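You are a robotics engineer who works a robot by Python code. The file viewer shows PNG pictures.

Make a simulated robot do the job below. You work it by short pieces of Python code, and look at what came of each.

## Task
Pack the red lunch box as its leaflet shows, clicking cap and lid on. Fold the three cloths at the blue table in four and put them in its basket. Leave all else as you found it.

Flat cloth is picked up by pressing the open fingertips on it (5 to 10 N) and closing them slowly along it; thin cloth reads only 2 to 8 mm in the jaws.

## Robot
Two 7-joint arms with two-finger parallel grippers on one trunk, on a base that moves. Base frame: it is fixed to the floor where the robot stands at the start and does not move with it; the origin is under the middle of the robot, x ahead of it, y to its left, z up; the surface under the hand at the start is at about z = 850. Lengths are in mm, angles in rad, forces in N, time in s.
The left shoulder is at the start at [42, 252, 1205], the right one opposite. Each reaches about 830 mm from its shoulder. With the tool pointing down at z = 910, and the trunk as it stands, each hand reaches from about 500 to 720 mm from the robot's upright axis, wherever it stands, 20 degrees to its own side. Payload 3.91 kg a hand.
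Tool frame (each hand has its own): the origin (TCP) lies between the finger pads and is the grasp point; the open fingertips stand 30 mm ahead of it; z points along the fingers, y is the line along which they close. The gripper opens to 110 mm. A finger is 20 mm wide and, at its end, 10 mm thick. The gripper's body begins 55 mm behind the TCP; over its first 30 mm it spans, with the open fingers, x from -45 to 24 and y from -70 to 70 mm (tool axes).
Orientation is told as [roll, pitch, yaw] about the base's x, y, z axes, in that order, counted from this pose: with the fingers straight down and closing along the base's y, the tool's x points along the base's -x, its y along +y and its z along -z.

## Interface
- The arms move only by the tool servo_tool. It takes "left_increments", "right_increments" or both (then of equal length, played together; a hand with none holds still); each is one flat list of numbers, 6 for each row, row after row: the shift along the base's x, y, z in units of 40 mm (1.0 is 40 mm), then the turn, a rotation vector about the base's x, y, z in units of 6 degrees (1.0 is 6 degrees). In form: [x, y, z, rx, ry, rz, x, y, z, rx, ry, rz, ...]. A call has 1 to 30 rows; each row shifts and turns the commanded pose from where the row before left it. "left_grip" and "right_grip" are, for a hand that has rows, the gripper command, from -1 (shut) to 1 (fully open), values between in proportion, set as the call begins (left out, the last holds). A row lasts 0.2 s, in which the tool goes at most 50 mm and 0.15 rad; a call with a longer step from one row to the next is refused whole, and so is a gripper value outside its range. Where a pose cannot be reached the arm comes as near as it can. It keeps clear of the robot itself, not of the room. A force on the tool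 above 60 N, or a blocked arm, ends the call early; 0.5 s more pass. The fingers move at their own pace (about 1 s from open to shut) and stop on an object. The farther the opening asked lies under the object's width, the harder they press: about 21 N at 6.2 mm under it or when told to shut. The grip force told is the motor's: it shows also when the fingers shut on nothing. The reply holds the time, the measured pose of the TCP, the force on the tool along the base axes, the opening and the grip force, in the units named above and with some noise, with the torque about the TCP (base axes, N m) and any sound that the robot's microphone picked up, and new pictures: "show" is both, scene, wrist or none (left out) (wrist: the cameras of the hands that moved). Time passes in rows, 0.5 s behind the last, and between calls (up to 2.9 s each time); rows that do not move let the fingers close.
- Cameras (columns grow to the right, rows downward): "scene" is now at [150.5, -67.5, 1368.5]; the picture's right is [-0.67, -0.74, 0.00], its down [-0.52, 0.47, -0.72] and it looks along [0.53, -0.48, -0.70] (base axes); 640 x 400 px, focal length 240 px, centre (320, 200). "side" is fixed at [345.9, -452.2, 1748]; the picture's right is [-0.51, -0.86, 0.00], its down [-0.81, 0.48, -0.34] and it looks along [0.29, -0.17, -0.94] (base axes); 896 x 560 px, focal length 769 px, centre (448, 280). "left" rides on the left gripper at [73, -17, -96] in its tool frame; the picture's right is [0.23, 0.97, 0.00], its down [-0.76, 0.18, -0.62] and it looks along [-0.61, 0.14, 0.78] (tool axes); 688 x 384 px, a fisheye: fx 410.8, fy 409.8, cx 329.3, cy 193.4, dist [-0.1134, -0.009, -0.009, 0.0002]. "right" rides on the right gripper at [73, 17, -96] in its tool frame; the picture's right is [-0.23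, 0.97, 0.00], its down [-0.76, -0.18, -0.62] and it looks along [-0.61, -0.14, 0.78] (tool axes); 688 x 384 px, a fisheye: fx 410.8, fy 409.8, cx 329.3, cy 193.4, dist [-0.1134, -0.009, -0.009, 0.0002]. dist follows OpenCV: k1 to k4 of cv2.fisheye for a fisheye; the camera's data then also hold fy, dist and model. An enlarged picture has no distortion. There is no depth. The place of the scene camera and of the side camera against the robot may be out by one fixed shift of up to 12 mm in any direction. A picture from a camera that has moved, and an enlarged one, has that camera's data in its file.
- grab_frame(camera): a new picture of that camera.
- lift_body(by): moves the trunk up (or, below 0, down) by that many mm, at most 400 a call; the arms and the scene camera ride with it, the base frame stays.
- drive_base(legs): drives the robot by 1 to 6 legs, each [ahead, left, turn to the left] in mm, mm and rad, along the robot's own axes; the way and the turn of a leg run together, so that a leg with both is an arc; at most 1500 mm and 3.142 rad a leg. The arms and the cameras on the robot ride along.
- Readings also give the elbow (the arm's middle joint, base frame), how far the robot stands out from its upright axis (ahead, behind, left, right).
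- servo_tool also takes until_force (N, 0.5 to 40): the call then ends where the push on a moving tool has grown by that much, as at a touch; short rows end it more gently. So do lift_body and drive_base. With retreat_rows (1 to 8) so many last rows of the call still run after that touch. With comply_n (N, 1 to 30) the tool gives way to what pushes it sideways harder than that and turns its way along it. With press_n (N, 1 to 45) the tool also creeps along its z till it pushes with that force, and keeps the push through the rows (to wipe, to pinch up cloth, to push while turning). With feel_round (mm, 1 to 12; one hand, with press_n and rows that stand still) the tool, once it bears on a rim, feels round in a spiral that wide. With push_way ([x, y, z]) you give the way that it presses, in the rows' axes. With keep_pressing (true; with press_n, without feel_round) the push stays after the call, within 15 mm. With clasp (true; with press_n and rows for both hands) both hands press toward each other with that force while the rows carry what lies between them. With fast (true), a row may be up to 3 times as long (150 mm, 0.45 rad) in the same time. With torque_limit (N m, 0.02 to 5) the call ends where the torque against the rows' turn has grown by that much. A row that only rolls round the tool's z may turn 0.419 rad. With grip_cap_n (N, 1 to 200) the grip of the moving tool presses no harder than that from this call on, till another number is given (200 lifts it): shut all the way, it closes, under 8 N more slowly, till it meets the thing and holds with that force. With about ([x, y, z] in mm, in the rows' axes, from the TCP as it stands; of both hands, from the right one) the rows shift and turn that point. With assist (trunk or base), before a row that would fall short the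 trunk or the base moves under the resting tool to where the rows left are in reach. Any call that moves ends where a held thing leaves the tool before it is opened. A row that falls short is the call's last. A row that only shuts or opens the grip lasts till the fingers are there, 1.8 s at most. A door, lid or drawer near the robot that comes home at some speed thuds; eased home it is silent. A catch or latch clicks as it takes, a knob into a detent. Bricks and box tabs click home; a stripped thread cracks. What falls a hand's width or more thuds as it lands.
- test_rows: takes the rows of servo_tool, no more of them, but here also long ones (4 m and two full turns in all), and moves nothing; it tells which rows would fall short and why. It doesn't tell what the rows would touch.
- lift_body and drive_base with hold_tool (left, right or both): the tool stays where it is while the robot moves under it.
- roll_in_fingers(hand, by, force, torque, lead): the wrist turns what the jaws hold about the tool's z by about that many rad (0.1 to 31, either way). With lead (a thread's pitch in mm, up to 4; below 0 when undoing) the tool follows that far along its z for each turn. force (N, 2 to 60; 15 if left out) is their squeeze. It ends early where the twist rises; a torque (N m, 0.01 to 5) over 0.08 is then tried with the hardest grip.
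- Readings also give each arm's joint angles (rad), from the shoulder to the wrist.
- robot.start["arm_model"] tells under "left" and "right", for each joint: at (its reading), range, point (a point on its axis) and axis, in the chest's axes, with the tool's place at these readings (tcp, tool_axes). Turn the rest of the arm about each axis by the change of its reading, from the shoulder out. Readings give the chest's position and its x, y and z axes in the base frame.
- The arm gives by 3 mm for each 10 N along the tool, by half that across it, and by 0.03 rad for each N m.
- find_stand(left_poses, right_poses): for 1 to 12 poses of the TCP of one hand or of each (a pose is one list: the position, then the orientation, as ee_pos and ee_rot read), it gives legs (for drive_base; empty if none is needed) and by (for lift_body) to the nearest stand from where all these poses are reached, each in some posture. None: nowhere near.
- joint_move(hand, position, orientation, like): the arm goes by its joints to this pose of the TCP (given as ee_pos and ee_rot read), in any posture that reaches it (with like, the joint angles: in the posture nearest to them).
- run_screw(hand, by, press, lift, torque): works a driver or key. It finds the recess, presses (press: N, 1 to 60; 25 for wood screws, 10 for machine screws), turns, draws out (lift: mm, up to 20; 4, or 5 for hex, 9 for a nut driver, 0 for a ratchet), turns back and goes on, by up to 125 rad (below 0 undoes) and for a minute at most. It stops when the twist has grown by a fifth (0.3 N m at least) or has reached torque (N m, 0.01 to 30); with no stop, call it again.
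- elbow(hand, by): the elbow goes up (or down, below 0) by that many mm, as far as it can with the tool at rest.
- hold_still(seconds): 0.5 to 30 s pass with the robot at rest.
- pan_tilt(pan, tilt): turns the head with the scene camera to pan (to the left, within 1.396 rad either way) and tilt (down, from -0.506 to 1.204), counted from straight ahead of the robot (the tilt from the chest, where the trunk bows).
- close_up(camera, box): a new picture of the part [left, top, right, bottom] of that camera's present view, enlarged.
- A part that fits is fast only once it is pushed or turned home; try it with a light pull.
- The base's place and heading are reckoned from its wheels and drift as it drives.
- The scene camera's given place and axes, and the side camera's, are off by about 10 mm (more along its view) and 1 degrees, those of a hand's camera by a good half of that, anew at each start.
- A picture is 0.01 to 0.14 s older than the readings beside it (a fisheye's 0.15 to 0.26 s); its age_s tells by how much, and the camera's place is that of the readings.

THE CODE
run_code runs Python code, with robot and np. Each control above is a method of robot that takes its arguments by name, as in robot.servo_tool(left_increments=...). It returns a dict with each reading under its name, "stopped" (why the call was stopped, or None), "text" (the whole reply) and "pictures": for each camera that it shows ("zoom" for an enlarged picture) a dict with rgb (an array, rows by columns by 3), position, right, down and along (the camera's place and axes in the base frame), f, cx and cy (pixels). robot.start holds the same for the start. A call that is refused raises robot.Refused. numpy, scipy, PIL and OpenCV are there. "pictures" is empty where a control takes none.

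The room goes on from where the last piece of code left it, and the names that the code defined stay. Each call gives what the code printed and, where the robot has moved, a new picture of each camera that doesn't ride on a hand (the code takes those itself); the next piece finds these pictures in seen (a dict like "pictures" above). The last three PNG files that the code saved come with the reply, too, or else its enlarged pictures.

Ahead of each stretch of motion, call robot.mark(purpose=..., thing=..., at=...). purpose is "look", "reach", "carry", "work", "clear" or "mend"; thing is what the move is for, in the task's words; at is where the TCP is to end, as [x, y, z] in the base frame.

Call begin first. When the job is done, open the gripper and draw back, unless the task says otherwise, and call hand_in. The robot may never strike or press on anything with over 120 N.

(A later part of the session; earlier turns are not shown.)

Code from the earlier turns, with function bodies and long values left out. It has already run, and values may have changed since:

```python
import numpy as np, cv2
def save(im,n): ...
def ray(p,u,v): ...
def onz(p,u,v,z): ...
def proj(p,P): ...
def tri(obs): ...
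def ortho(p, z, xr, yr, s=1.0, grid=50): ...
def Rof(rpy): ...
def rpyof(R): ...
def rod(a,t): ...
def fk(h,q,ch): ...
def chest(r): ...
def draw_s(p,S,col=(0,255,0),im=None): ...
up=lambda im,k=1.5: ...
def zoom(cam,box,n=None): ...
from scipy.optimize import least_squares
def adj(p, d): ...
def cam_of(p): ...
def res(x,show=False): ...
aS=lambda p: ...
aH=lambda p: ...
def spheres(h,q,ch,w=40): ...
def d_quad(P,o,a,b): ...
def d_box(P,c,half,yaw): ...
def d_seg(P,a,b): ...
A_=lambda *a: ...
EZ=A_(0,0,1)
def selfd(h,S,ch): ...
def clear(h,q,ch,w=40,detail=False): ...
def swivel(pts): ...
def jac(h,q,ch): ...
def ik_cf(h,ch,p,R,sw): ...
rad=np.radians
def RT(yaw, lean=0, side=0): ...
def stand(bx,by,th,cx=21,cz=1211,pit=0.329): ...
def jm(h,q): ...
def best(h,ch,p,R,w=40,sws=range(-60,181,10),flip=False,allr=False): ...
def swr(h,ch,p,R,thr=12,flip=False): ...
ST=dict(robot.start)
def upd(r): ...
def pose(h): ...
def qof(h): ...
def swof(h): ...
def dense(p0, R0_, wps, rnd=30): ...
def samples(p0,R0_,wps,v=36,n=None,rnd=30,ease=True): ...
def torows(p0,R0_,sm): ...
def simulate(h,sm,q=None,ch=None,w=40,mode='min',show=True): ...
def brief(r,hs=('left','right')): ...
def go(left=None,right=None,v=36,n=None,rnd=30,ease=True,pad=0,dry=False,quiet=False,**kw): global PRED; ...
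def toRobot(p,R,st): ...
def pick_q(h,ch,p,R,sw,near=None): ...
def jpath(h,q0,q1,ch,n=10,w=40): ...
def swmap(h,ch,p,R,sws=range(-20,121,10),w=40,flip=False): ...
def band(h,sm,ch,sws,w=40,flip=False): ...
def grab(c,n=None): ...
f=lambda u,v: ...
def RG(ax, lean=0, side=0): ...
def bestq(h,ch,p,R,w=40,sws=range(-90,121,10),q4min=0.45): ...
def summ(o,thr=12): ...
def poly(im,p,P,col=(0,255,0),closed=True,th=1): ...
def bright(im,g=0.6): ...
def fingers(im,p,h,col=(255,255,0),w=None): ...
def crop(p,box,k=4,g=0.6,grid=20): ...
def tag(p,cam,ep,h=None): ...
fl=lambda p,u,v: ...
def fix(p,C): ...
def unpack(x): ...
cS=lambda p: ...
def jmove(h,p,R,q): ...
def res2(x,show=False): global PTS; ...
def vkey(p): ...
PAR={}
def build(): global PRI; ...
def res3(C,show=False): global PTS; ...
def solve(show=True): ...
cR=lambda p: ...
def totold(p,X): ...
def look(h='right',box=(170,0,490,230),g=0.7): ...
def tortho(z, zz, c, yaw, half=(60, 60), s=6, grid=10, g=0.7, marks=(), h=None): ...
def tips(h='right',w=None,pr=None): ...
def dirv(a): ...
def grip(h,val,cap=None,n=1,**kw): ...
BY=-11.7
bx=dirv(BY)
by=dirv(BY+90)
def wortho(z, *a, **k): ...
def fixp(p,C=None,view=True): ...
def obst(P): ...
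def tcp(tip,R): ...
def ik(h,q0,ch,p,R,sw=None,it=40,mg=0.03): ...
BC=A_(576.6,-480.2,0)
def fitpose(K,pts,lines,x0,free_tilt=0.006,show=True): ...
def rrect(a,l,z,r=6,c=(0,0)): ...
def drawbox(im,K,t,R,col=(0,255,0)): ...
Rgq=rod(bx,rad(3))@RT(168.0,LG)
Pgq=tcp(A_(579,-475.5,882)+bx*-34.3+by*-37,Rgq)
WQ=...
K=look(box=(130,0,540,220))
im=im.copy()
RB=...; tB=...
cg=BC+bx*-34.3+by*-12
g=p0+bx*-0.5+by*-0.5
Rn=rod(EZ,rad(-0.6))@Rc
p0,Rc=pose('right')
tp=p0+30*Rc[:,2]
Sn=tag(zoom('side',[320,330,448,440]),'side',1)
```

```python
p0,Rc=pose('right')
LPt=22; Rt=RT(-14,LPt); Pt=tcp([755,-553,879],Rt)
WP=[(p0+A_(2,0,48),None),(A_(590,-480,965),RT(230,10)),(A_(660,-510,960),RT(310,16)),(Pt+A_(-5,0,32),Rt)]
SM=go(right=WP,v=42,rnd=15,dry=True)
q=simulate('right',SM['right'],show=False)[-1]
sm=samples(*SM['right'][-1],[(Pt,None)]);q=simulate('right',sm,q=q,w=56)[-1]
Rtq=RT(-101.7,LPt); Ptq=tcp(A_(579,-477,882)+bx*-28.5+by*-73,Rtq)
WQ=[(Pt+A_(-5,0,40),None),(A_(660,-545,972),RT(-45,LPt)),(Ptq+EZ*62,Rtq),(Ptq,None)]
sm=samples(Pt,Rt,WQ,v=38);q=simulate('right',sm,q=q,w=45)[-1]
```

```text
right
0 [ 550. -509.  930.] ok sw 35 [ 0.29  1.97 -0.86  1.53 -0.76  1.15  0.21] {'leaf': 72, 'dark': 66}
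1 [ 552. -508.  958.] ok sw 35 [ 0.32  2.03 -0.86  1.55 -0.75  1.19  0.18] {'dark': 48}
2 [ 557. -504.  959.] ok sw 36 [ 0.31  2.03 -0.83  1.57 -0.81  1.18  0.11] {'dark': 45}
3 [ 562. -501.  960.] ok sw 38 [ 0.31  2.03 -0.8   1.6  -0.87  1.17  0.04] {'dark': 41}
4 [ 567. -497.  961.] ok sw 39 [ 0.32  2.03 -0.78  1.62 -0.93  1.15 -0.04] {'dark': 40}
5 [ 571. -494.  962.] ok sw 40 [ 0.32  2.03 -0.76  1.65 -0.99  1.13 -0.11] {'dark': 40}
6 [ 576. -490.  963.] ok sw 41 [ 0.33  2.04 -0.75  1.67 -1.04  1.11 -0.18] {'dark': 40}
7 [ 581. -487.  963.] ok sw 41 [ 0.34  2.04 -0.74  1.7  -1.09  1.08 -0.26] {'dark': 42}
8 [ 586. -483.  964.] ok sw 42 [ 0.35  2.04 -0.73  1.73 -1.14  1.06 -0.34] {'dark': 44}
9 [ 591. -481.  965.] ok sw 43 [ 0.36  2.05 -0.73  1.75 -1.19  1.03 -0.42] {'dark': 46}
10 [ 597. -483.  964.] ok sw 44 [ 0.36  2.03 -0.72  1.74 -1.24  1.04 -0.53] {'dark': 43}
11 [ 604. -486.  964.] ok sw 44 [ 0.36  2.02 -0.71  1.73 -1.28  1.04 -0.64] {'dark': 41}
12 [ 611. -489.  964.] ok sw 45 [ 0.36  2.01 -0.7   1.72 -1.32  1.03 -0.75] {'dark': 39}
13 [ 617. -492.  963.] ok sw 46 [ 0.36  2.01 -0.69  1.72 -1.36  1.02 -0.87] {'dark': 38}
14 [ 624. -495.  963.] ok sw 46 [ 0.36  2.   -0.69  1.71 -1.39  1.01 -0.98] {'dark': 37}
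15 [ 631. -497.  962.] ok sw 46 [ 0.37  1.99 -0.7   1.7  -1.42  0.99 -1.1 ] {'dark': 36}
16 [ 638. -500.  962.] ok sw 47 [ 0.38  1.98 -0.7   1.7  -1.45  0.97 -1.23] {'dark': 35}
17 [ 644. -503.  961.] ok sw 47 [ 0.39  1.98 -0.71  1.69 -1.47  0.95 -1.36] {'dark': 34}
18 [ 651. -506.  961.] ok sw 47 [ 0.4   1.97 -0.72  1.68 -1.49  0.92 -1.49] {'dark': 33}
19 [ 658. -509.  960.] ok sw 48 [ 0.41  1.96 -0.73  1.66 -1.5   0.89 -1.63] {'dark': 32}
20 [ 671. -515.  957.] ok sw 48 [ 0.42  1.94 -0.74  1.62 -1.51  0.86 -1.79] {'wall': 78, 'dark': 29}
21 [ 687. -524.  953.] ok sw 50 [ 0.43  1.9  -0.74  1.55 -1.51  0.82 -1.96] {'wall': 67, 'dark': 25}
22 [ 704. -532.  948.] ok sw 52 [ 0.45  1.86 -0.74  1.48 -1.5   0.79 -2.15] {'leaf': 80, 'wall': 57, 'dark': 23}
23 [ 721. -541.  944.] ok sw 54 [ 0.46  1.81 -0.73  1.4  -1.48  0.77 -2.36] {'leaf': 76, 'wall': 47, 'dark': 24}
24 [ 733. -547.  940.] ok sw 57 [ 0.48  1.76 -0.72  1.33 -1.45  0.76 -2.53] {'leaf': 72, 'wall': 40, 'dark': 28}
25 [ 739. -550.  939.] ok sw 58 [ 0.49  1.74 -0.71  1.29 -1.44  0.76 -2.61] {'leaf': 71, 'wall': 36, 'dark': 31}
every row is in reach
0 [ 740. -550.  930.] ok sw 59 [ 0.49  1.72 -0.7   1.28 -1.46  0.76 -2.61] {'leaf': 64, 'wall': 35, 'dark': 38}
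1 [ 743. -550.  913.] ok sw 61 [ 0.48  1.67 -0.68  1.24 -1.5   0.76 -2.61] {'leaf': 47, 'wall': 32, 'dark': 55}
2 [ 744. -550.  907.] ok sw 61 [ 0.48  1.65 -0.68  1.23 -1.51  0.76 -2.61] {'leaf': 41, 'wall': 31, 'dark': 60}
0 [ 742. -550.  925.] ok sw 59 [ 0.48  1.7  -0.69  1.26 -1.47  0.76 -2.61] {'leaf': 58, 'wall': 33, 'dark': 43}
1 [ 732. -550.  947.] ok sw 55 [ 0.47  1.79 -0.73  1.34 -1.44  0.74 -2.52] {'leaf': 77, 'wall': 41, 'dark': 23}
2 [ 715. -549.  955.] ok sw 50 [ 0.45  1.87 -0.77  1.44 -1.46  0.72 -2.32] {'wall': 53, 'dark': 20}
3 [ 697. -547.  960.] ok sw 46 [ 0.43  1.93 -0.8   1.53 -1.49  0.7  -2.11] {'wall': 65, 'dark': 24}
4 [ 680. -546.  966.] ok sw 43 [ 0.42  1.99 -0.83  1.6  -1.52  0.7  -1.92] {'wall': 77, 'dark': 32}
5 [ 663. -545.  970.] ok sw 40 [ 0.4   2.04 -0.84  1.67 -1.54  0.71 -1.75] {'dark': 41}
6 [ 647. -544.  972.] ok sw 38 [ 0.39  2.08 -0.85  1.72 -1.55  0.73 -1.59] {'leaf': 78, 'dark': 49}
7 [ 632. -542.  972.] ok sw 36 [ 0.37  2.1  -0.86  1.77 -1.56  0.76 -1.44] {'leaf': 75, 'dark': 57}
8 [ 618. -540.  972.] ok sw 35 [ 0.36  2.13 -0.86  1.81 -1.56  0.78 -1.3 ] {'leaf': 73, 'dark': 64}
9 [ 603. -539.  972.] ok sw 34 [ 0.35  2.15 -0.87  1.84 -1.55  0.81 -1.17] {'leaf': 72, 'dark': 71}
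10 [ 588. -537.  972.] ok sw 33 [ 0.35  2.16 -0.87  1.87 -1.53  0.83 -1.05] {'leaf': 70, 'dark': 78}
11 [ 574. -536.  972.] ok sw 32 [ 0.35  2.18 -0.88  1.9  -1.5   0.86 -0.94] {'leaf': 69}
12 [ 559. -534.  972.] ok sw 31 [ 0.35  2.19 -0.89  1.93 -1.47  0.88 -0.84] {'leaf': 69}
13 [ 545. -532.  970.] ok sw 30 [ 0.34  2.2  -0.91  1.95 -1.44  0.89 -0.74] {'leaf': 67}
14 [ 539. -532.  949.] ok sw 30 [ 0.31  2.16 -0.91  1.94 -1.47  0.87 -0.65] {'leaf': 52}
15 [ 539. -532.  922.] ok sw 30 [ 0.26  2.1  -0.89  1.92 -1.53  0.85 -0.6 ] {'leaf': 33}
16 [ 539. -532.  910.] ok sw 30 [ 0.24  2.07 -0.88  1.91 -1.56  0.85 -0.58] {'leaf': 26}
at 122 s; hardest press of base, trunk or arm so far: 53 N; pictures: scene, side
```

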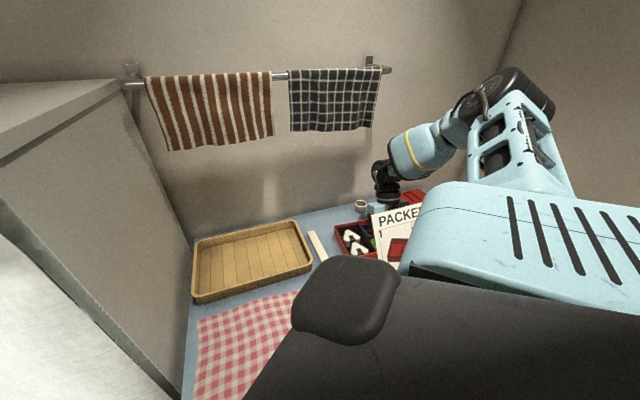

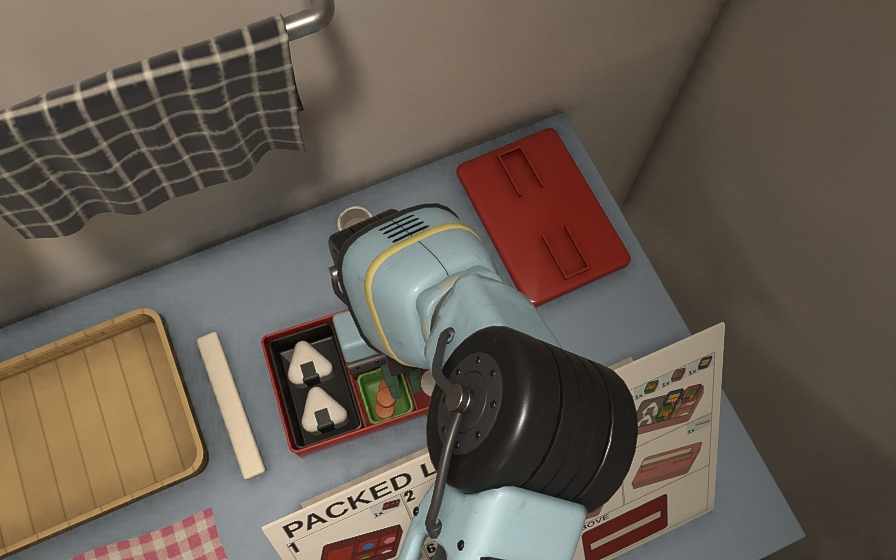

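```python
LPt=20; Rt=RT(-10,LPt); Pt=tcp([754,-553,879],Rt)
WP=[(p0+A_(2,0,48),None),(A_(590,-480,965),RT(230,10)),(A_(660,-510,960),RT(310,16)),(Pt+A_(-5,0,32),Rt)]
robot.mark(purpose='reach',thing='sauce pot',at=[float(x) for x in Pt])
r=go(right=WP,v=42,rnd=15,pad=1,right_grip=58/55-1)
K=look(box=(150,0,510,220)); save(bright(K['rgb'],0.7),'a.png'); p0,Rc=pose('right'); tp=p0+30*Rc[:,2]; print(tp)
save(tortho(K,885,tp,-10,(60,60),6,marks=tips(),g=0.8),'b.png')
```

```text
t 127.7 stopped: None
  right [738.0, -550.9, 938.2] [  0.1 -19.9 -10.2] w 58.4 gf 0.1 F [-0.5, 0.2, 0.3] T [-0.03, -0.03, 0.0] sw 60 [ 0.5   1.72 -0.7   1.25 -1.38  0.8  -2.74] {'leaf': 66, 'wall': 37, 'dark': 32}
  * right joints allow a turn about the tool's z of : [6.283, -0.175]
  * hardest press of base, trunk or arm so far : 53 N
  * stops so far : 2
[ 748.05174887 -552.64738716  909.9881411 ]
at 128 s; hardest press of base, trunk or arm so far: 53 N; pictures: scene, side, a.png, b.png
```

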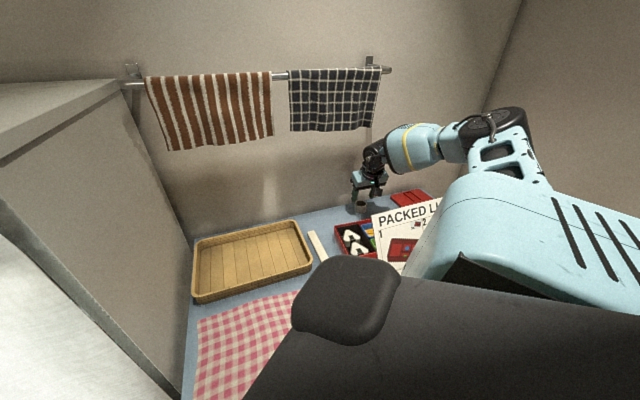

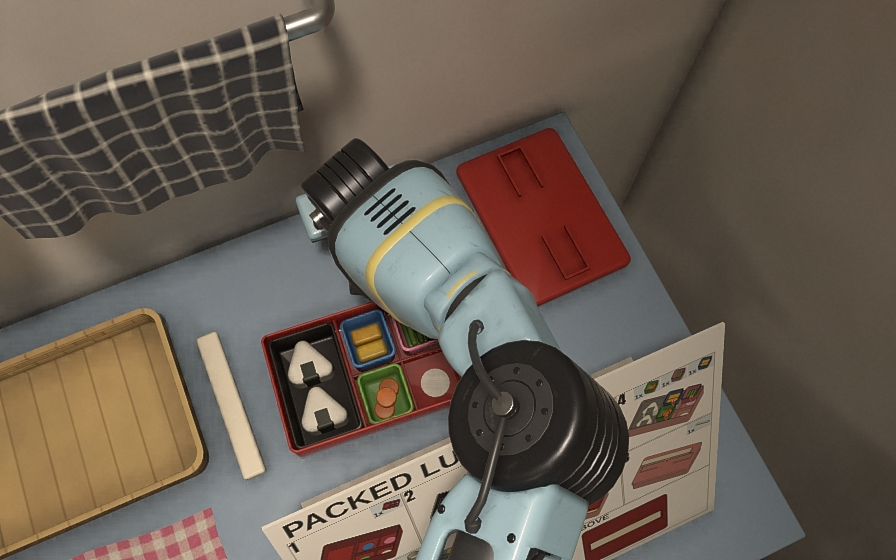

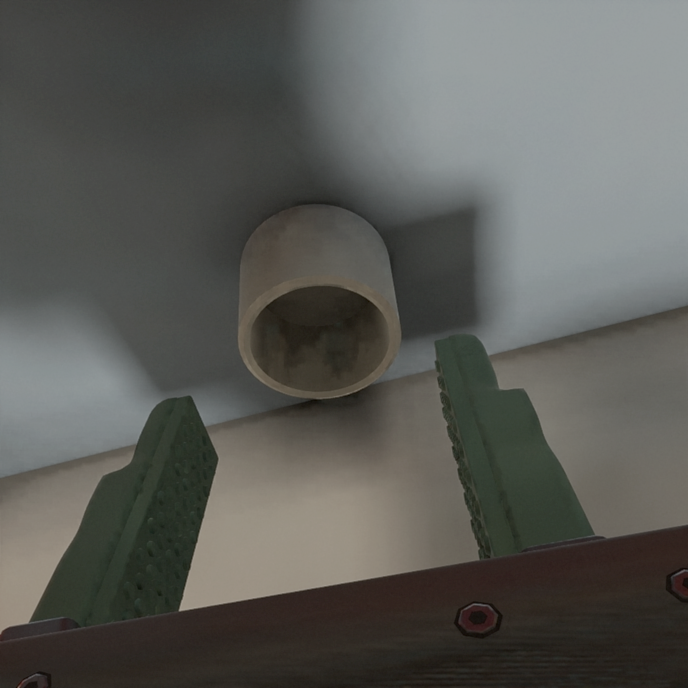

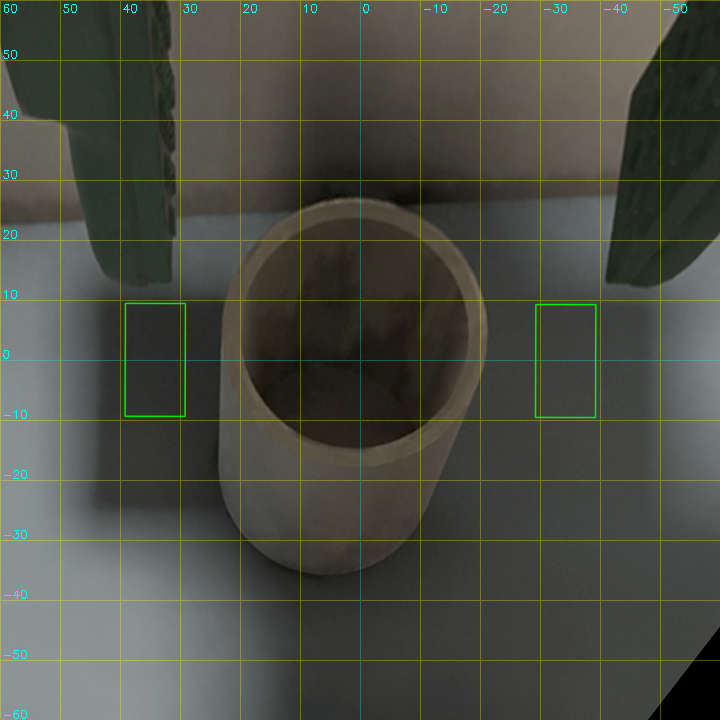

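```python
tip=A_(tp[0],tp[1],877.5)+dirv(-10)*5.3+dirv(80)*0.9; g=tcp(tip,Rt)
r=go(right=[(g+EZ*18,Rt),(g,None)],v=12,rnd=5,until_force=4)
assert r['stopped'] is None
r=grip('right',-1,cap=10); assert 40<ST['right_width']<47
Rtq=RT(-101.7,LPt); Ptq=tcp(A_(579,-477,882)+bx*-28.5+by*-73,Rtq)
p0,Rc=pose('right')
WQ=[(p0+A_(-5,0,42),None),(A_(660,-545,974),RT(-45,LPt)),(Ptq+EZ*58,Rtq)]
robot.mark(purpose='carry',thing='sauce pot onto the white dot',at=[float(x) for x in Ptq])
r=go(right=WQ,v=38,rnd=20,pad=1)
K=look(box=(130,0,540,220)); im=bright(K['rgb'],0.6); save(im,'a.png'); p0,Rc=pose('right'); tp=p0+30*Rc[:,2]; print(tp)
im=im.copy(); drawbox(im,K,tB,RB); save(im,'b.png')
save(tortho(K,tp[2]+7,tp,BY,(50,50),6,marks=tips(),g=0.6),'c.png')
simulate('right',samples(p0,Rc,[(p0-EZ*58,None)]),w=45);
```

```text
t 129.5 stopped: None
  right [743.6, -550.7, 906.5] [  0.  -20.  -10.2] w 58.4 gf 0.1 F [-0.4, 0.0, 0.4] T [0.0, -0.02, 0.0] sw 64 [ 0.49  1.63 -0.66  1.19 -1.46  0.8  -2.75] {'leaf': 36, 'wall': 32, 'dark': 61}
  * right joints allow a turn about the tool's z of : [5.76, -0.175]
  * hardest press of base, trunk or arm so far : 53 N
  * stops so far : 2
t 130.9 stopped: None
  right [743.4, -550.7, 906.2] [  0.  -20.  -10.2] w 42.8 gf 10.4 F [-0.3, 0.0, 0.4] T [0.0, -0.01, 0.0] sw 64 [ 0.49  1.63 -0.66  1.19 -1.46  0.8  -2.75] {'leaf': 36, 'wall': 32, 'dark': 60}
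  * left_mean force : [0.3, -0.11, -0.21]
  * right_mean force : [-0.3, 0.07, 0.48]
  * right joints allow a turn about the tool's z of : [5.76, -0.175]
  * hardest press of base, trunk or arm so far : 53 N
  * stops so far : 2
t 134.6 stopped: None
  right [538.6, -532.8, 968.4] [  -0.2  -20.1 -101.3] w 42.8 gf 9.7 F [0.5, -0.3, -0.6] T [0.04, 0.07, -0.02] sw 30 [ 0.35  2.21 -0.93  1.95 -1.39  0.86 -0.74] {'leaf': 62}
  * right joints allow a turn about the tool's z of : [4.363, -2.269]
  * hardest press of base, trunk or arm so far : 53 N
  * stops so far : 2
[ 536.46132366 -542.89159356  940.229345  ]
0 [ 539. -533.  957.] ok sw 29 [ 0.33  2.19 -0.93  1.94 -1.41  0.85 -0.72] {'leaf': 59}
1 [ 539. -533.  935.] ok sw 29 [ 0.29  2.14 -0.92  1.92 -1.47  0.82 -0.67] {'leaf': 43}
2 [ 539. -533.  918.] ok sw 29 [ 0.26  2.1  -0.91  1.91 -1.5   0.81 -0.64] {'leaf': 32}
3 [ 539. -533.  910.] ok sw 29 [ 0.25  2.08 -0.9   1.9  -1.52  0.81 -0.63] {'leaf': 28}
at 135 s; hardest press of base, trunk or arm so far: 53 N; pictures: scene, side, a.png, b.png, c.png
```

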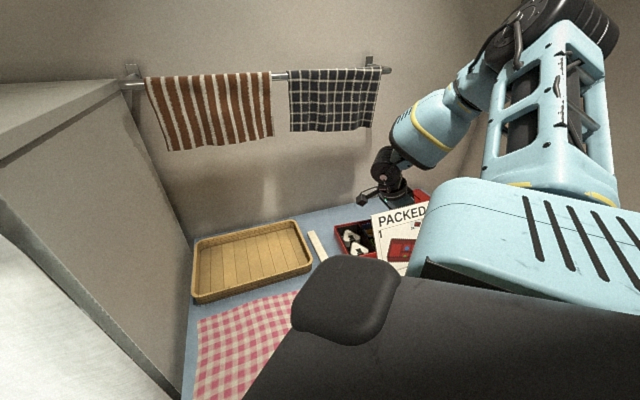

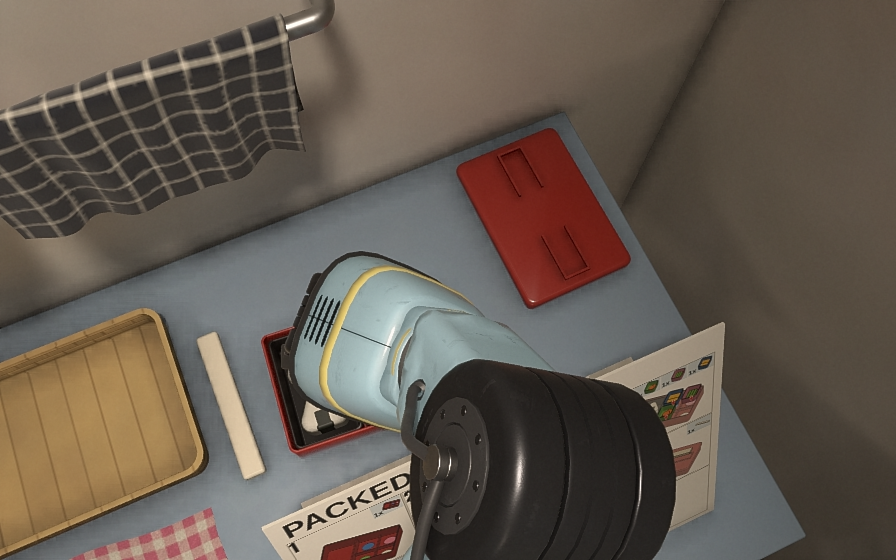

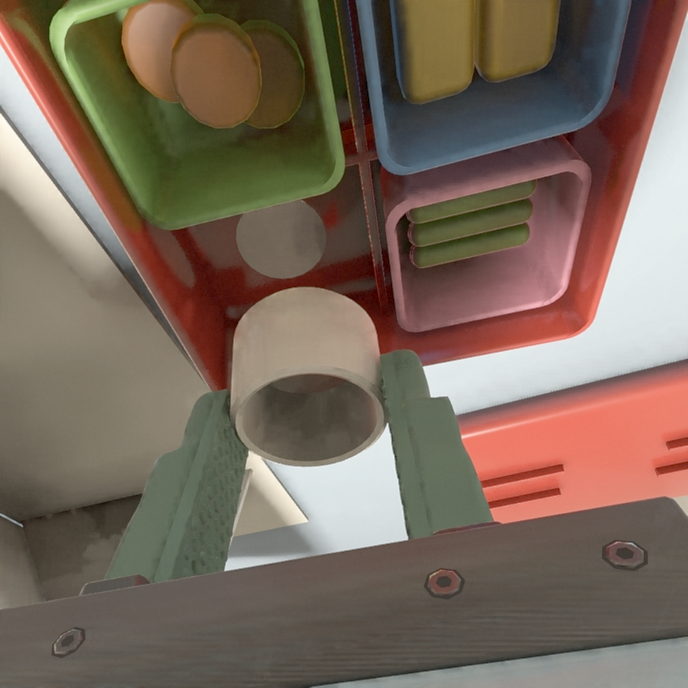

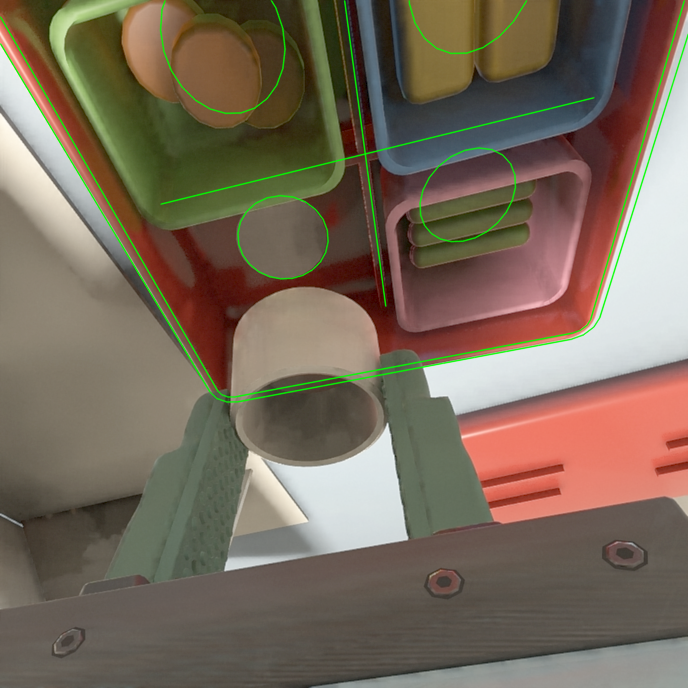

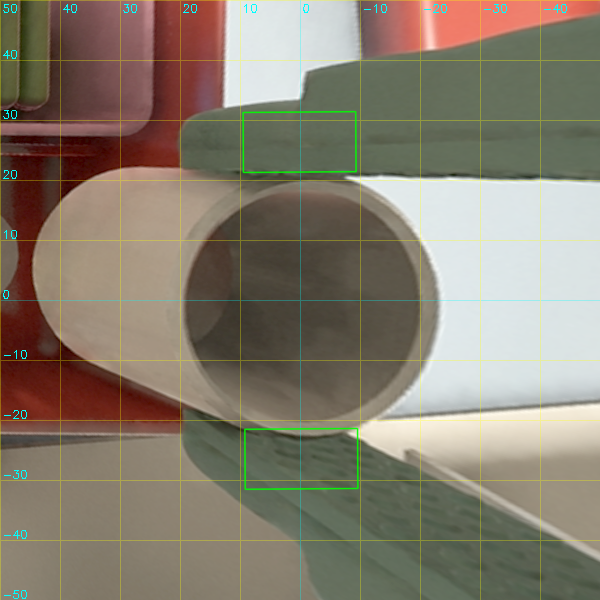

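```python
import inspect
im=bright(K['rgb'],0.7).copy(); drawbox(im,K,tB,RB); save(im,'a.png'); print(im.shape)
```

```text
(688, 688, 3)
at 135 s; hardest press of base, trunk or arm so far: 53 N; pictures: a.png
```

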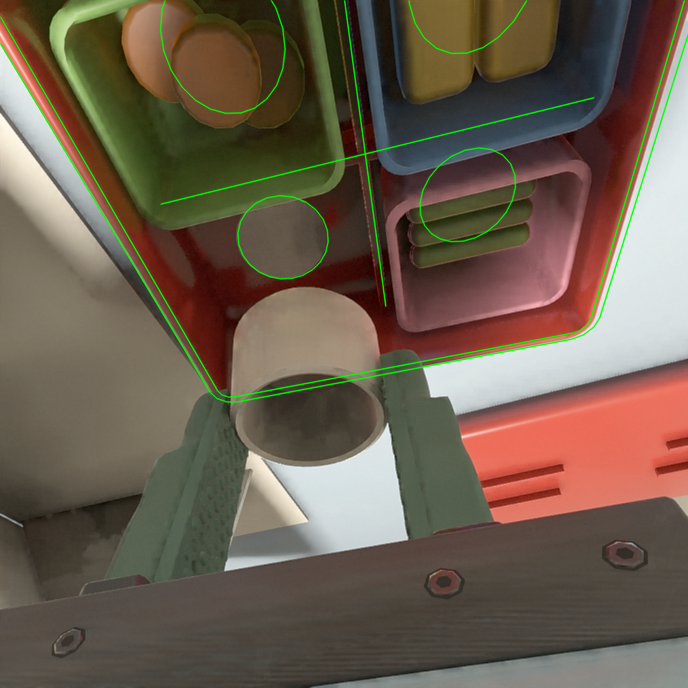

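```python
pts=[((-34.3,-73,2.7),(281,237)),((0,-42.3,16.7),(363,158)),((0,-101.5,16.7),(383,305))]
lines=[(((-70.7,-90,49.5),(-70.7,90,49.5)),[(0,45),(205,385)]),(((70.7,-90,49.5),(70.7,90,49.5)),[(688,20),(600,305)])]
t2,R2,y2=fitpose(K,pts,lines,(579,-479,855.4,-12.5))
im=bright(K['rgb'],0.6).copy(); im0=im.copy(); drawbox(im,K,t2,R2)
save(cv2.resize(np.hstack([im[130:480,130:640]]),None,fx=2,fy=2,interpolation=cv2.INTER_CUBIC),'a.png')
save(cv2.resize(np.hstack([im0[130:480,130:640]]),None,fx=2,fy=2,interpolation=cv2.INTER_CUBIC),'b.png')
p,R=pose('right'); tp=p+30*R[:,2]; print(tp, R2.T@(tp-t2), RB.T@(tp-tB))
```

```text
fit [ 578.7 -479.3  854.6  -13. ] tilt [ 0.3 -0.3] res [ 1.8 -0.8 -0.  -2.1  0.8 -0.2  0.5  0.  -0.1 -0.5  0.3  0.1  0.3  0.9
 -0.8 -0.1]
[ 536.46132366 -542.89159356  940.229345  ] [-26.51114557 -70.95794786  86.22476331] [-26.75779488 -71.19315378  85.54910513]
at 135 s; hardest press of base, trunk or arm so far: 53 N; pictures: a.png, b.png
```

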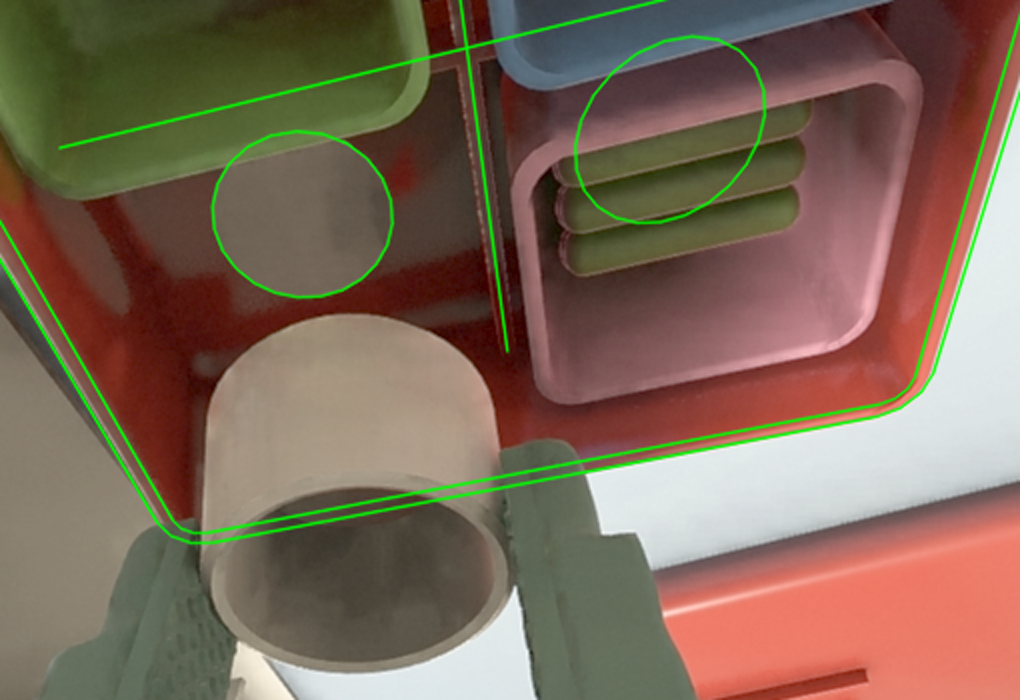

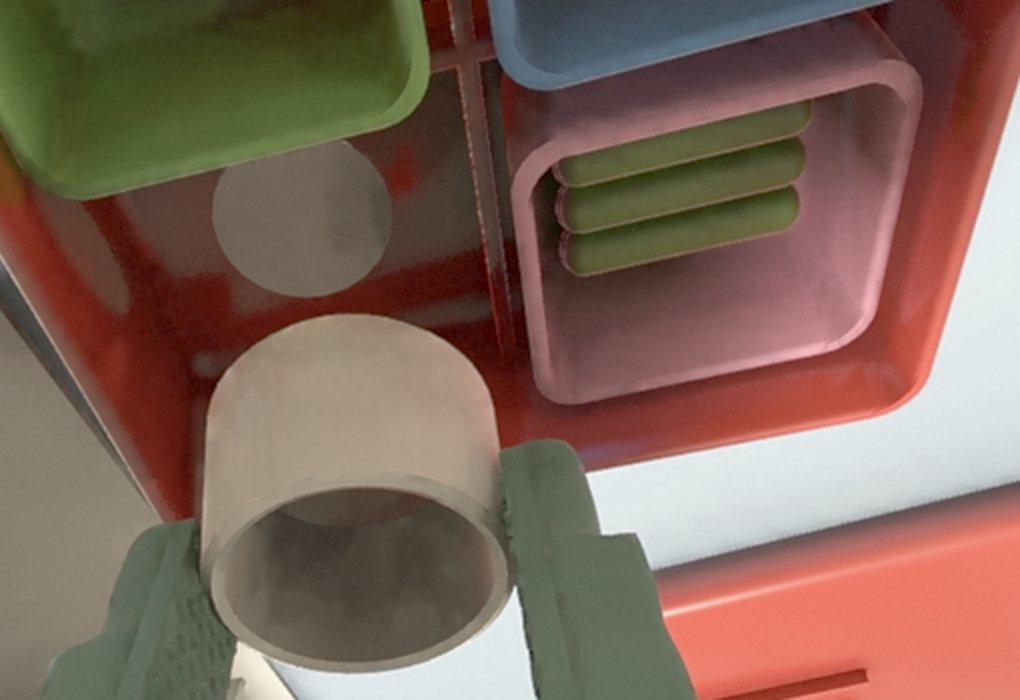

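```python
pK=adj(K,PAR['right'])
th=np.linspace(0,2*np.pi,48)
rimpts=[(130+x/2,130+y/2) for x,y in [(211,575),(515,580),(365,672),(360,486),(250,640),(470,645),(260,510),(470,515)]]
botpts=[(130+x/2,130+y/2) for x,y in [(350,313),(260,340),(440,338)]]
def res(x):
    e=[]
    for uv in rimpts:
        P=onz(pK,*uv,x[2]); e.append(np.hypot(P[0]-x[0],P[1]-x[1])-22.2)
    for uv in botpts:
        P=onz(pK,*uv,x[2]-30); e.append(0.3*(np.hypot(P[0]-x[0],P[1]-x[1])-22.2))
    return e
s=least_squares(res,[536,-542,947]); print(s.x.round(1),np.round(res(s.x),1)); pc=s.x
print('pot in box',R2.T@(pc-t2))
bx2=R2[:,0].copy();by2=R2[:,1].copy()
d=(-1.4)*bx2+(-2.6)*by2; d[2]=0
p,R=pose('right')
go(right=[(p+d+A_(0,0,-20),R),(p+d+A_(0,0,-61),R)],n=9,dry=True)
```

```text
[ 534.3 -547.2  944.8] [ 0.3  0.1 -0.4 -0.6 -0.9  0.7  0.4 -1.2  0.9  0.8  0.6]
pot in box [-27.64441205 -75.62911089  90.79252524]
right
0 [ 538. -533.  964.] ok sw 29 [ 0.34  2.2  -0.93  1.95 -1.4   0.85 -0.74] {'leaf': 64}
1 [ 537. -534.  956.] ok sw 29 [ 0.33  2.19 -0.94  1.94 -1.42  0.84 -0.72] {'leaf': 59}
2 [ 537. -534.  948.] ok sw 29 [ 0.32  2.17 -0.94  1.94 -1.43  0.83 -0.7 ] {'leaf': 53}
3 [ 537. -535.  940.] ok sw 29 [ 0.31  2.15 -0.93  1.93 -1.45  0.82 -0.69] {'leaf': 47}
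4 [ 537. -535.  932.] ok sw 29 [ 0.29  2.13 -0.93  1.92 -1.47  0.82 -0.67] {'leaf': 41}
5 [ 537. -535.  924.] ok sw 29 [ 0.28  2.11 -0.93  1.92 -1.49  0.81 -0.66] {'leaf': 36}
6 [ 537. -535.  916.] ok sw 29 [ 0.27  2.09 -0.92  1.91 -1.51  0.81 -0.64] {'leaf': 30}
7 [ 537. -535.  910.] ok sw 29 [ 0.26  2.08 -0.92  1.9  -1.53  0.8  -0.63] {'leaf': 27}
8 [ 537. -535.  907.] ok sw 29 [ 0.25  2.07 -0.91  1.9  -1.53  0.8  -0.62] {'leaf': 25}
every row is in reach
at 135 s; hardest press of base, trunk or arm so far: 53 N; pictures: scene, side
```

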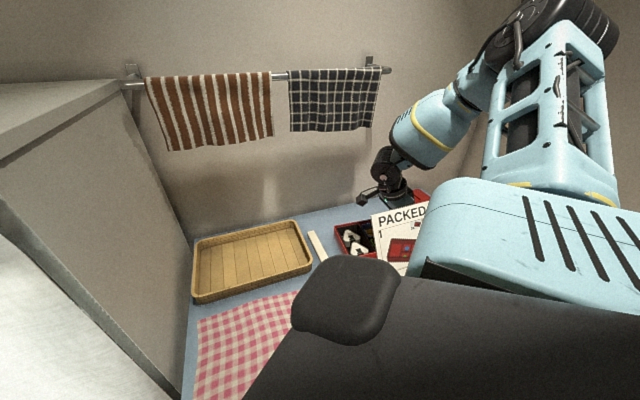

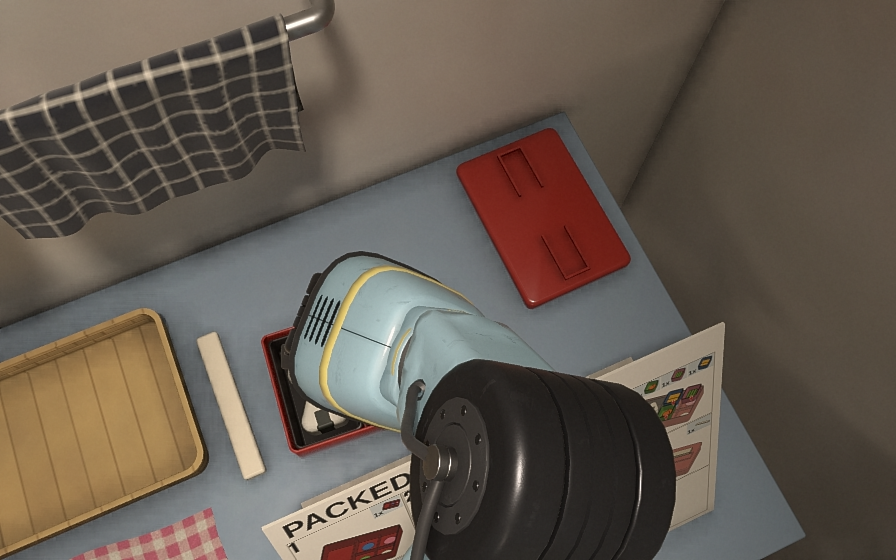

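```python
d=(-1.2)*bx2+(0.3)*by2; d[2]=0
p,R=pose('right')
robot.mark(purpose='carry',thing='sauce pot',at=[float(x) for x in p+d+A_(0,0,-58)])
r=go(right=[(p+d+A_(0,0,-15),R),(p+d+A_(0,0,-62),R)],n=12,until_force=3.5)
print(r['text'][:600])
K=look('right',(120,0,540,300)); save(bright(K['rgb'],0.6),'a.png')
p,R=pose('right'); print(p+30*R[:,2], R2.T@(p+30*R[:,2]-t2))
```

```text
t 138.1 stopped: stopped in row 12 (right hand): the force on the tool changed by as much as was asked; the commanded pose now lies on the row's line, as far along as the tool got
  right [537.5, -533.1, 907.8] [-1.000e-01 -1.980e+01 -1.016e+02] w 42.6 gf 9.8 F [0.1, -0.3, -0.1] T [0.0, 0.04, 0.0] sw 30 [ 0.26  2.07 -0.91  1.9  -1.53  0.8  -0.62] {'leaf': 26}
  * right joints allow a turn about the tool's z of : [3.665, -2.269]
  * hardest press of base, trunk or arm so far : 53 N
  * stops so far : 2
  * stopped in row 12 (right hand) : the force on the tool changed by as much as was asked; the commanded pose now lies on the row's line, as far along as the tool got
clock: 138.1
left_ee_pos: [226.5, 57.0, 1070.1]
left_ee_rot: [0.0, -0.351, -0.716]
left_wrist_force: [0.3, 0.0, -0.2]
left_wrist_torque: [-0.01, 0.03, -0.01]
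left_width: 109.9
left_gripper_force: 0.1
left_joint angles: [1.791, 0.389, -1.302, 2.454, -1.698, 1.532, -2.409]
left_elbow: [118.1, 393.9, 1178.1]
right_ee_pos: [537.5, -533.1, 907.8]
right_ee_rot: [-0.002, -0.346, -1.773]
right_wrist_force: [0.1, -0.3, -0.1]
right_wrist_torque: [0.0, 0.04, 0.0]
right_width: 42.6
right_gripper_force: 9.8
right_joint angles: [0.255, 2.072, -0.913, 1.899, -1.527, 0.803, -0.621]
right_elbow: [384.0, -519.1
[ 535.39797083 -543.05477422  879.57795288] [-27.70384898 -71.75578537  25.58080543]
at 138 s; hardest press of base, trunk or arm so far: 53 N; pictures: scene, side, a.png
```

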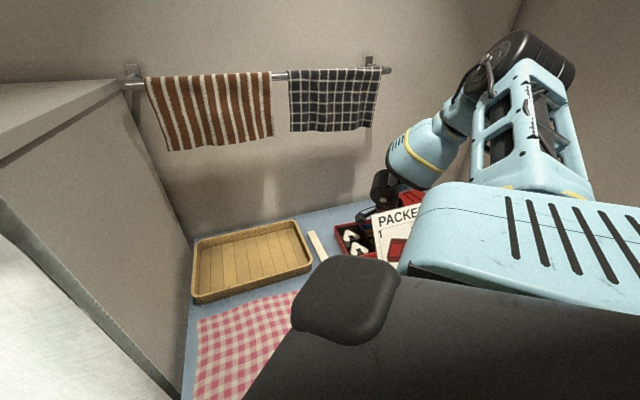

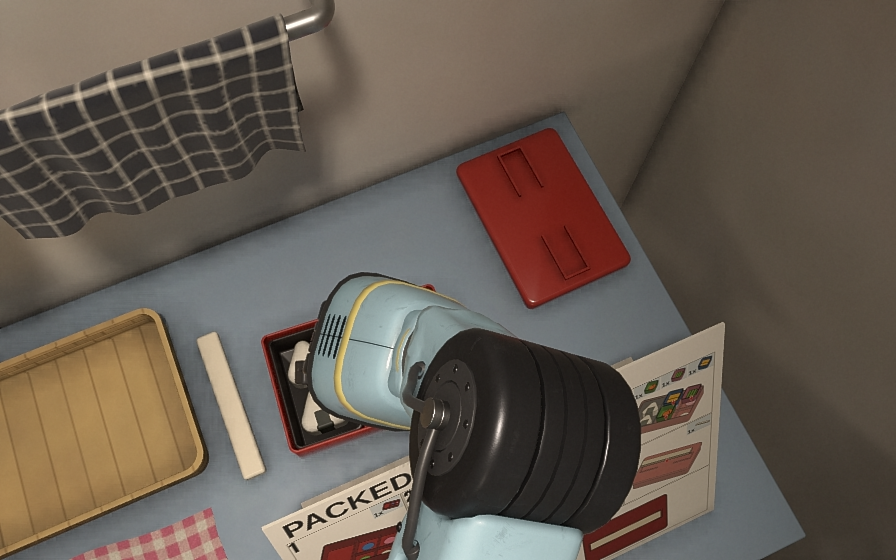

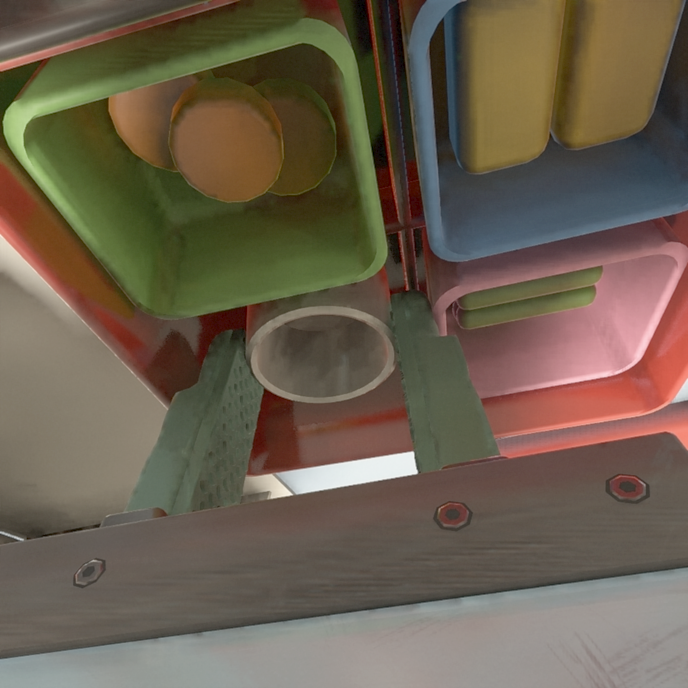

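```python
print(ST['trunk travel left (down, up)'],ST['stands out'],ST['robot x, y, heading'],ST['chest position'],ST['chest axes'])
capP=A_(289,-273,859)
import time;t0=time.time()
for (bx_,by_,th) in [(13,-100,34),(13,-100,20),(13,-100,10),(13,-100,0),(13,-100,-6),(-20,-40,20),(-20,-40,10),(0,0,10),(0,0,20)]:
    ch=stand(bx_,by_,th)
    for ln in(10,18):
        print((bx_,by_,th),'lean',ln,[ (yw,summ(bestq('right',ch,tcp(capP,RT(yw,ln)),RT(yw,ln),w=65,sws=range(-40,121,20))).strip()) for yw in(-130,-100,-70,-40,-10)])
print(time.time()-t0)
```

```text
[-461.0, 54.0] [420.0, 280.0, 430.0, 690.0] [13.2, -100.5, 0.596] [34.7, -85.2, 1211.1] [[0.7848, 0.5288, -0.3233], [-0.5588, 0.8293, 0.0], [0.2681, 0.1807, 0.9463]]
(13, -100, 34) lean 10 [(-130, '-'), (-100, '-'), (-70, '-'), (-40, '-'), (-10, '-')]
(13, -100, 34) lean 18 [(-130, '-'), (-100, '-'), (-70, '-'), (-40, '-'), (-10, '-')]
(13, -100, 20) lean 10 [(-130, '-'), (-100, '-'), (-70, '-'), (-40, '-'), (-10, '-')]
(13, -100, 20) lean 18 [(-130, '-'), (-100, '-'), (-70, '-'), (-40, '-'), (-10, '-')]
(13, -100, 10) lean 10 [(-130, '-'), (-100, '-'), (-70, '-'), (-40, '-'), (-10, '-')]
(13, -100, 10) lean 18 [(-130, '18[  60,  60]'), (-100, '34[  60,  60]'), (-70, '-'), (-40, '-'), (-10, '-')]
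(13, -100, 0) lean 10 [(-130, '16[  60, 100]'), (-100, '25[  60, 100]'), (-70, '46[  60, 100]'), (-40, '-'), (-10, '-')]
(13, -100, 0) lean 18 [(-130, '18[  60, 100]'), (-100, '37[  60, 100]'), (-70, '60[  60, 100]'), (-40, '-'), (-10, '-')]
(13, -100, -6) lean 10 [(-130, '16[  60, 100]'), (-100, '25[  60, 100]'), (-70, '46[  60, 100]'), (-40, '45[  60, 100]'), (-10, '-')]
(13, -100, -6) lean 18 [(-130, '18[  40, 100]'), (-100, '37[  40, 100]'), (-70, '60[  40, 100]'), (-40, '49[  60, 100]'), (-10, '-')]
(-20, -40, 20) lean 10 [(-130, '-'), (-100, '-'), (-70, '-'), (-40, '-'), (-10, '-')]
(-20, -40, 20) lean 18 [(-130, '-'), (-100, '-'), (-70, '-'), (-40, '-'), (-10, '-')]
(-20, -40, 10) lean 10 [(-130, '16[  60, 100]'), (-100, '-'), (-70, '-'), (-40, '-'), (-10, '-')]
(-20, -40, 10) lean 18 [(-130, '18[  60, 100]'), (-100, '37[  60, 100]'), (-70, '-'), (-40, '-'), (-10, '-')]
(0, 0, 10) lean 10 [(-130, '-'), (-100, '-'), (-70, '-'), (-40, '-'), (-10, '-')]
(0, 0, 10) lean 18 [(-130, '18[  40, 100]'), (-100, '-'), (-70, '-'), (-40, '-'), (-10, '-')]
(0, 0, 20) lean 10 [(-130, '-'), (-100, '-'), (-70, '-'), (-40, '-'), (-10, '-')]
(0, 0, 20) lean 18 [(-130, '-'), (-100, '-'), (-70, '-'), (-40, '-'), (-10, '-')]
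0.20163488388061523
at 138 s; hardest press of base, trunk or arm so far: 53 N; pictures: none, as the robot has not moved
```

```python
def armd(qr,ql,ch,wr=60,wl=110):
    a=spheres('right',qr,ch,wr); b=spheres('left',ql,ch,wl)
    D=np.linalg.norm(a[:,None,:3]-b[None,:,:3],axis=2)-a[:,None,3]-b[None,:,3]; return D.min()
ch0=stand(13,-100,0); ch34=chest(ST)
for yw,ln in[(-70,18),(-85,18),(-55,18)]:
    R=RT(yw,ln)
    for z in(859,940):
        print(yw,ln,z)
        for c,sw,q in bestq('right',ch0,tcp(A_(289,-273,z),R),R,w=65,sws=range(40,121,15)): print('   ',sw,q.round(2),clear('right',q,ch0,65,True),'arms',round(armd(q,qof('left'),ch0)))
print(clear('left',qof('left'),ch0,110,True))
```

```text
-70 18 859
    55 [ 2.16  0.26 -2.37  2.39 -1.89  1.21  0.21] {'leaf': 61, 'self': 69} arms 68
    70 [ 1.97  0.41 -2.19  2.39 -1.94  1.45  0.12] {'leaf': 51} arms 69
    85 [ 1.74  0.53 -1.97  2.39 -2.02  1.68  0.02] {'leaf': 34} arms 68
    100 [ 1.47  0.59 -1.71  2.39 -2.12  1.9  -0.1 ] {'leaf': 28} arms 66
-70 18 940
-85 18 859
    55 [ 2.16  0.27 -2.36  2.34  1.37 -1.18 -2.78] {'leaf': 49, 'self': 70} arms 72
    70 [ 1.97  0.42 -2.17  2.34  1.3  -1.42 -2.84] {'leaf': 49} arms 71
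    85 [ 1.74  0.53 -1.94  2.34  1.22 -1.66 -2.92] {'leaf': 33} arms 69
    100 [ 1.47  0.59 -1.68  2.34 -2.03  1.89  0.12] {'leaf': 25} arms 68
-85 18 940
-55 18 859
-55 18 940
{'cab': 53, 'self': 34}
at 138 s; hardest press of base, trunk or arm so far: 53 N; pictures: none, as the robot has not moved
```

```python
print([ (j['range']) for j in robot.start['arm_model']['right']['joints']] if 'joints' in robot.start['arm_model']['right'] else robot.start['arm_model']['right'].keys())
for (bx_,by_,th) in [(13,-100,-6),(13,-100,-12),(-30,-100,0),(-30,-100,-6),(-50,-100,5),(-70,-100,10),(-100,-90,15),(-60,-60,5),(-130,-70,20),(-160,-40,25)]:
    ch=stand(bx_,by_,th)
    for z in(859,940):
        print((bx_,by_,th),z,[ (yw,summ(bestq('right',ch,tcp(A_(289,-273,z),RT(yw,18)),RT(yw,18),w=65,sws=range(-40,121,10)),30).strip()) for yw in(-110,-90,-70,-50)])
```

```text
dict_keys(['at', 'range', 'point', 'axis', 'slides', 'tcp', 'tool_axes'])
(13, -100, -6) 859 [(-110, '29[  40, 100]'), (-90, '45[  40, 100]'), (-70, '60[  40, 100]'), (-50, '54[  40, 100]')]
(13, -100, -6) 940 [(-110, '47[  30,  90]'), (-90, '60[  30,  90]'), (-70, '70[  30,  90]'), (-50, '-')]
(13, -100, -12) 859 [(-110, '29[  40, 100]'), (-90, '45[  40, 100]'), (-70, '60[  50, 100]'), (-50, '54[  40, 100]')]
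(13, -100, -12) 940 [(-110, '47[  20,  90]'), (-90, '60[  20,  90]'), (-70, '74[  20,  90]'), (-50, '61[  20,  90]')]
(-30, -100, 0) 859 [(-110, '29[  50, 100]'), (-90, '45[  50, 100]'), (-70, '60[  50, 100]'), (-50, '54[  50, 100]')]
(-30, -100, 0) 940 [(-110, '47[  40,  90]'), (-90, '60[  40,  90]'), (-70, '74[  40,  90]'), (-50, '-')]
(-30, -100, -6) 859 [(-110, '29[  40, 100]'), (-90, '45[  40, 100]'), (-70, '60[  40, 100]'), (-50, '54[  40, 100]')]
(-30, -100, -6) 940 [(-110, '47[  30,  90]'), (-90, '60[  30,  90]'), (-70, '74[  30,  90]'), (-50, '86[  30,  90]')]
(-50, -100, 5) 859 [(-110, '29[  50, 100]'), (-90, '45[  50, 100]'), (-70, '60[  50, 100]'), (-50, '54[  50, 100]')]
(-50, -100, 5) 940 [(-110, '47[  50,  90]'), (-90, '60[  40,  90]'), (-70, '74[  40,  90]'), (-50, '-')]
(-70, -100, 10) 859 [(-110, '29[  50, 100]'), (-90, '45[  50, 100]'), (-70, '60[  60, 100]'), (-50, '54[  60, 100]')]
(-70, -100, 10) 940 [(-110, '47[  50,  90]'), (-90, '60[  50,  90]'), (-70, '74[  50,  90]'), (-50, '-')]
(-100, -90, 15) 859 [(-110, '29[  60, 100]'), (-90, '45[  60, 100]'), (-70, '60[  60, 100]'), (-50, '54[  60, 100]')]
(-100, -90, 15) 940 [(-110, '47[  60,  90]'), (-90, '60[  60,  90]'), (-70, '74[  60,  90]'), (-50, '-')]
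(-60, -60, 5) 859 [(-110, '30[  50, 100]'), (-90, '45[  60, 100]'), (-70, '60[  60, 100]'), (-50, '54[  60, 100]')]
(-60, -60, 5) 940 [(-110, '47[  50,  90]'), (-90, '60[  50,  90]'), (-70, '74[  50,  90]'), (-50, '-')]
(-130, -70, 20) 859 [(-110, '30[  40, 100]'), (-90, '45[  50, 100]'), (-70, '60[  50, 100]'), (-50, '54[  40, 110]')]
(-130, -70, 20) 940 [(-110, '47[  50,  90]'), (-90, '60[  50,  90]'), (-70, '74[  50,  90]'), (-50, '-')]
(-160, -40, 25) 859 [(-110, '30[  30, 100]'), (-90, '45[  30, 100]'), (-70, '60[  30, 100]'), (-50, '54[  30, 110]')]
(-160, -40, 25) 940 [(-110, '47[  40,  90]'), (-90, '60[  40,  90]'), (-70, '74[  40,  90]'), (-50, '-')]
at 138 s; hardest press of base, trunk or arm so far: 53 N; pictures: none, as the robot has not moved
```

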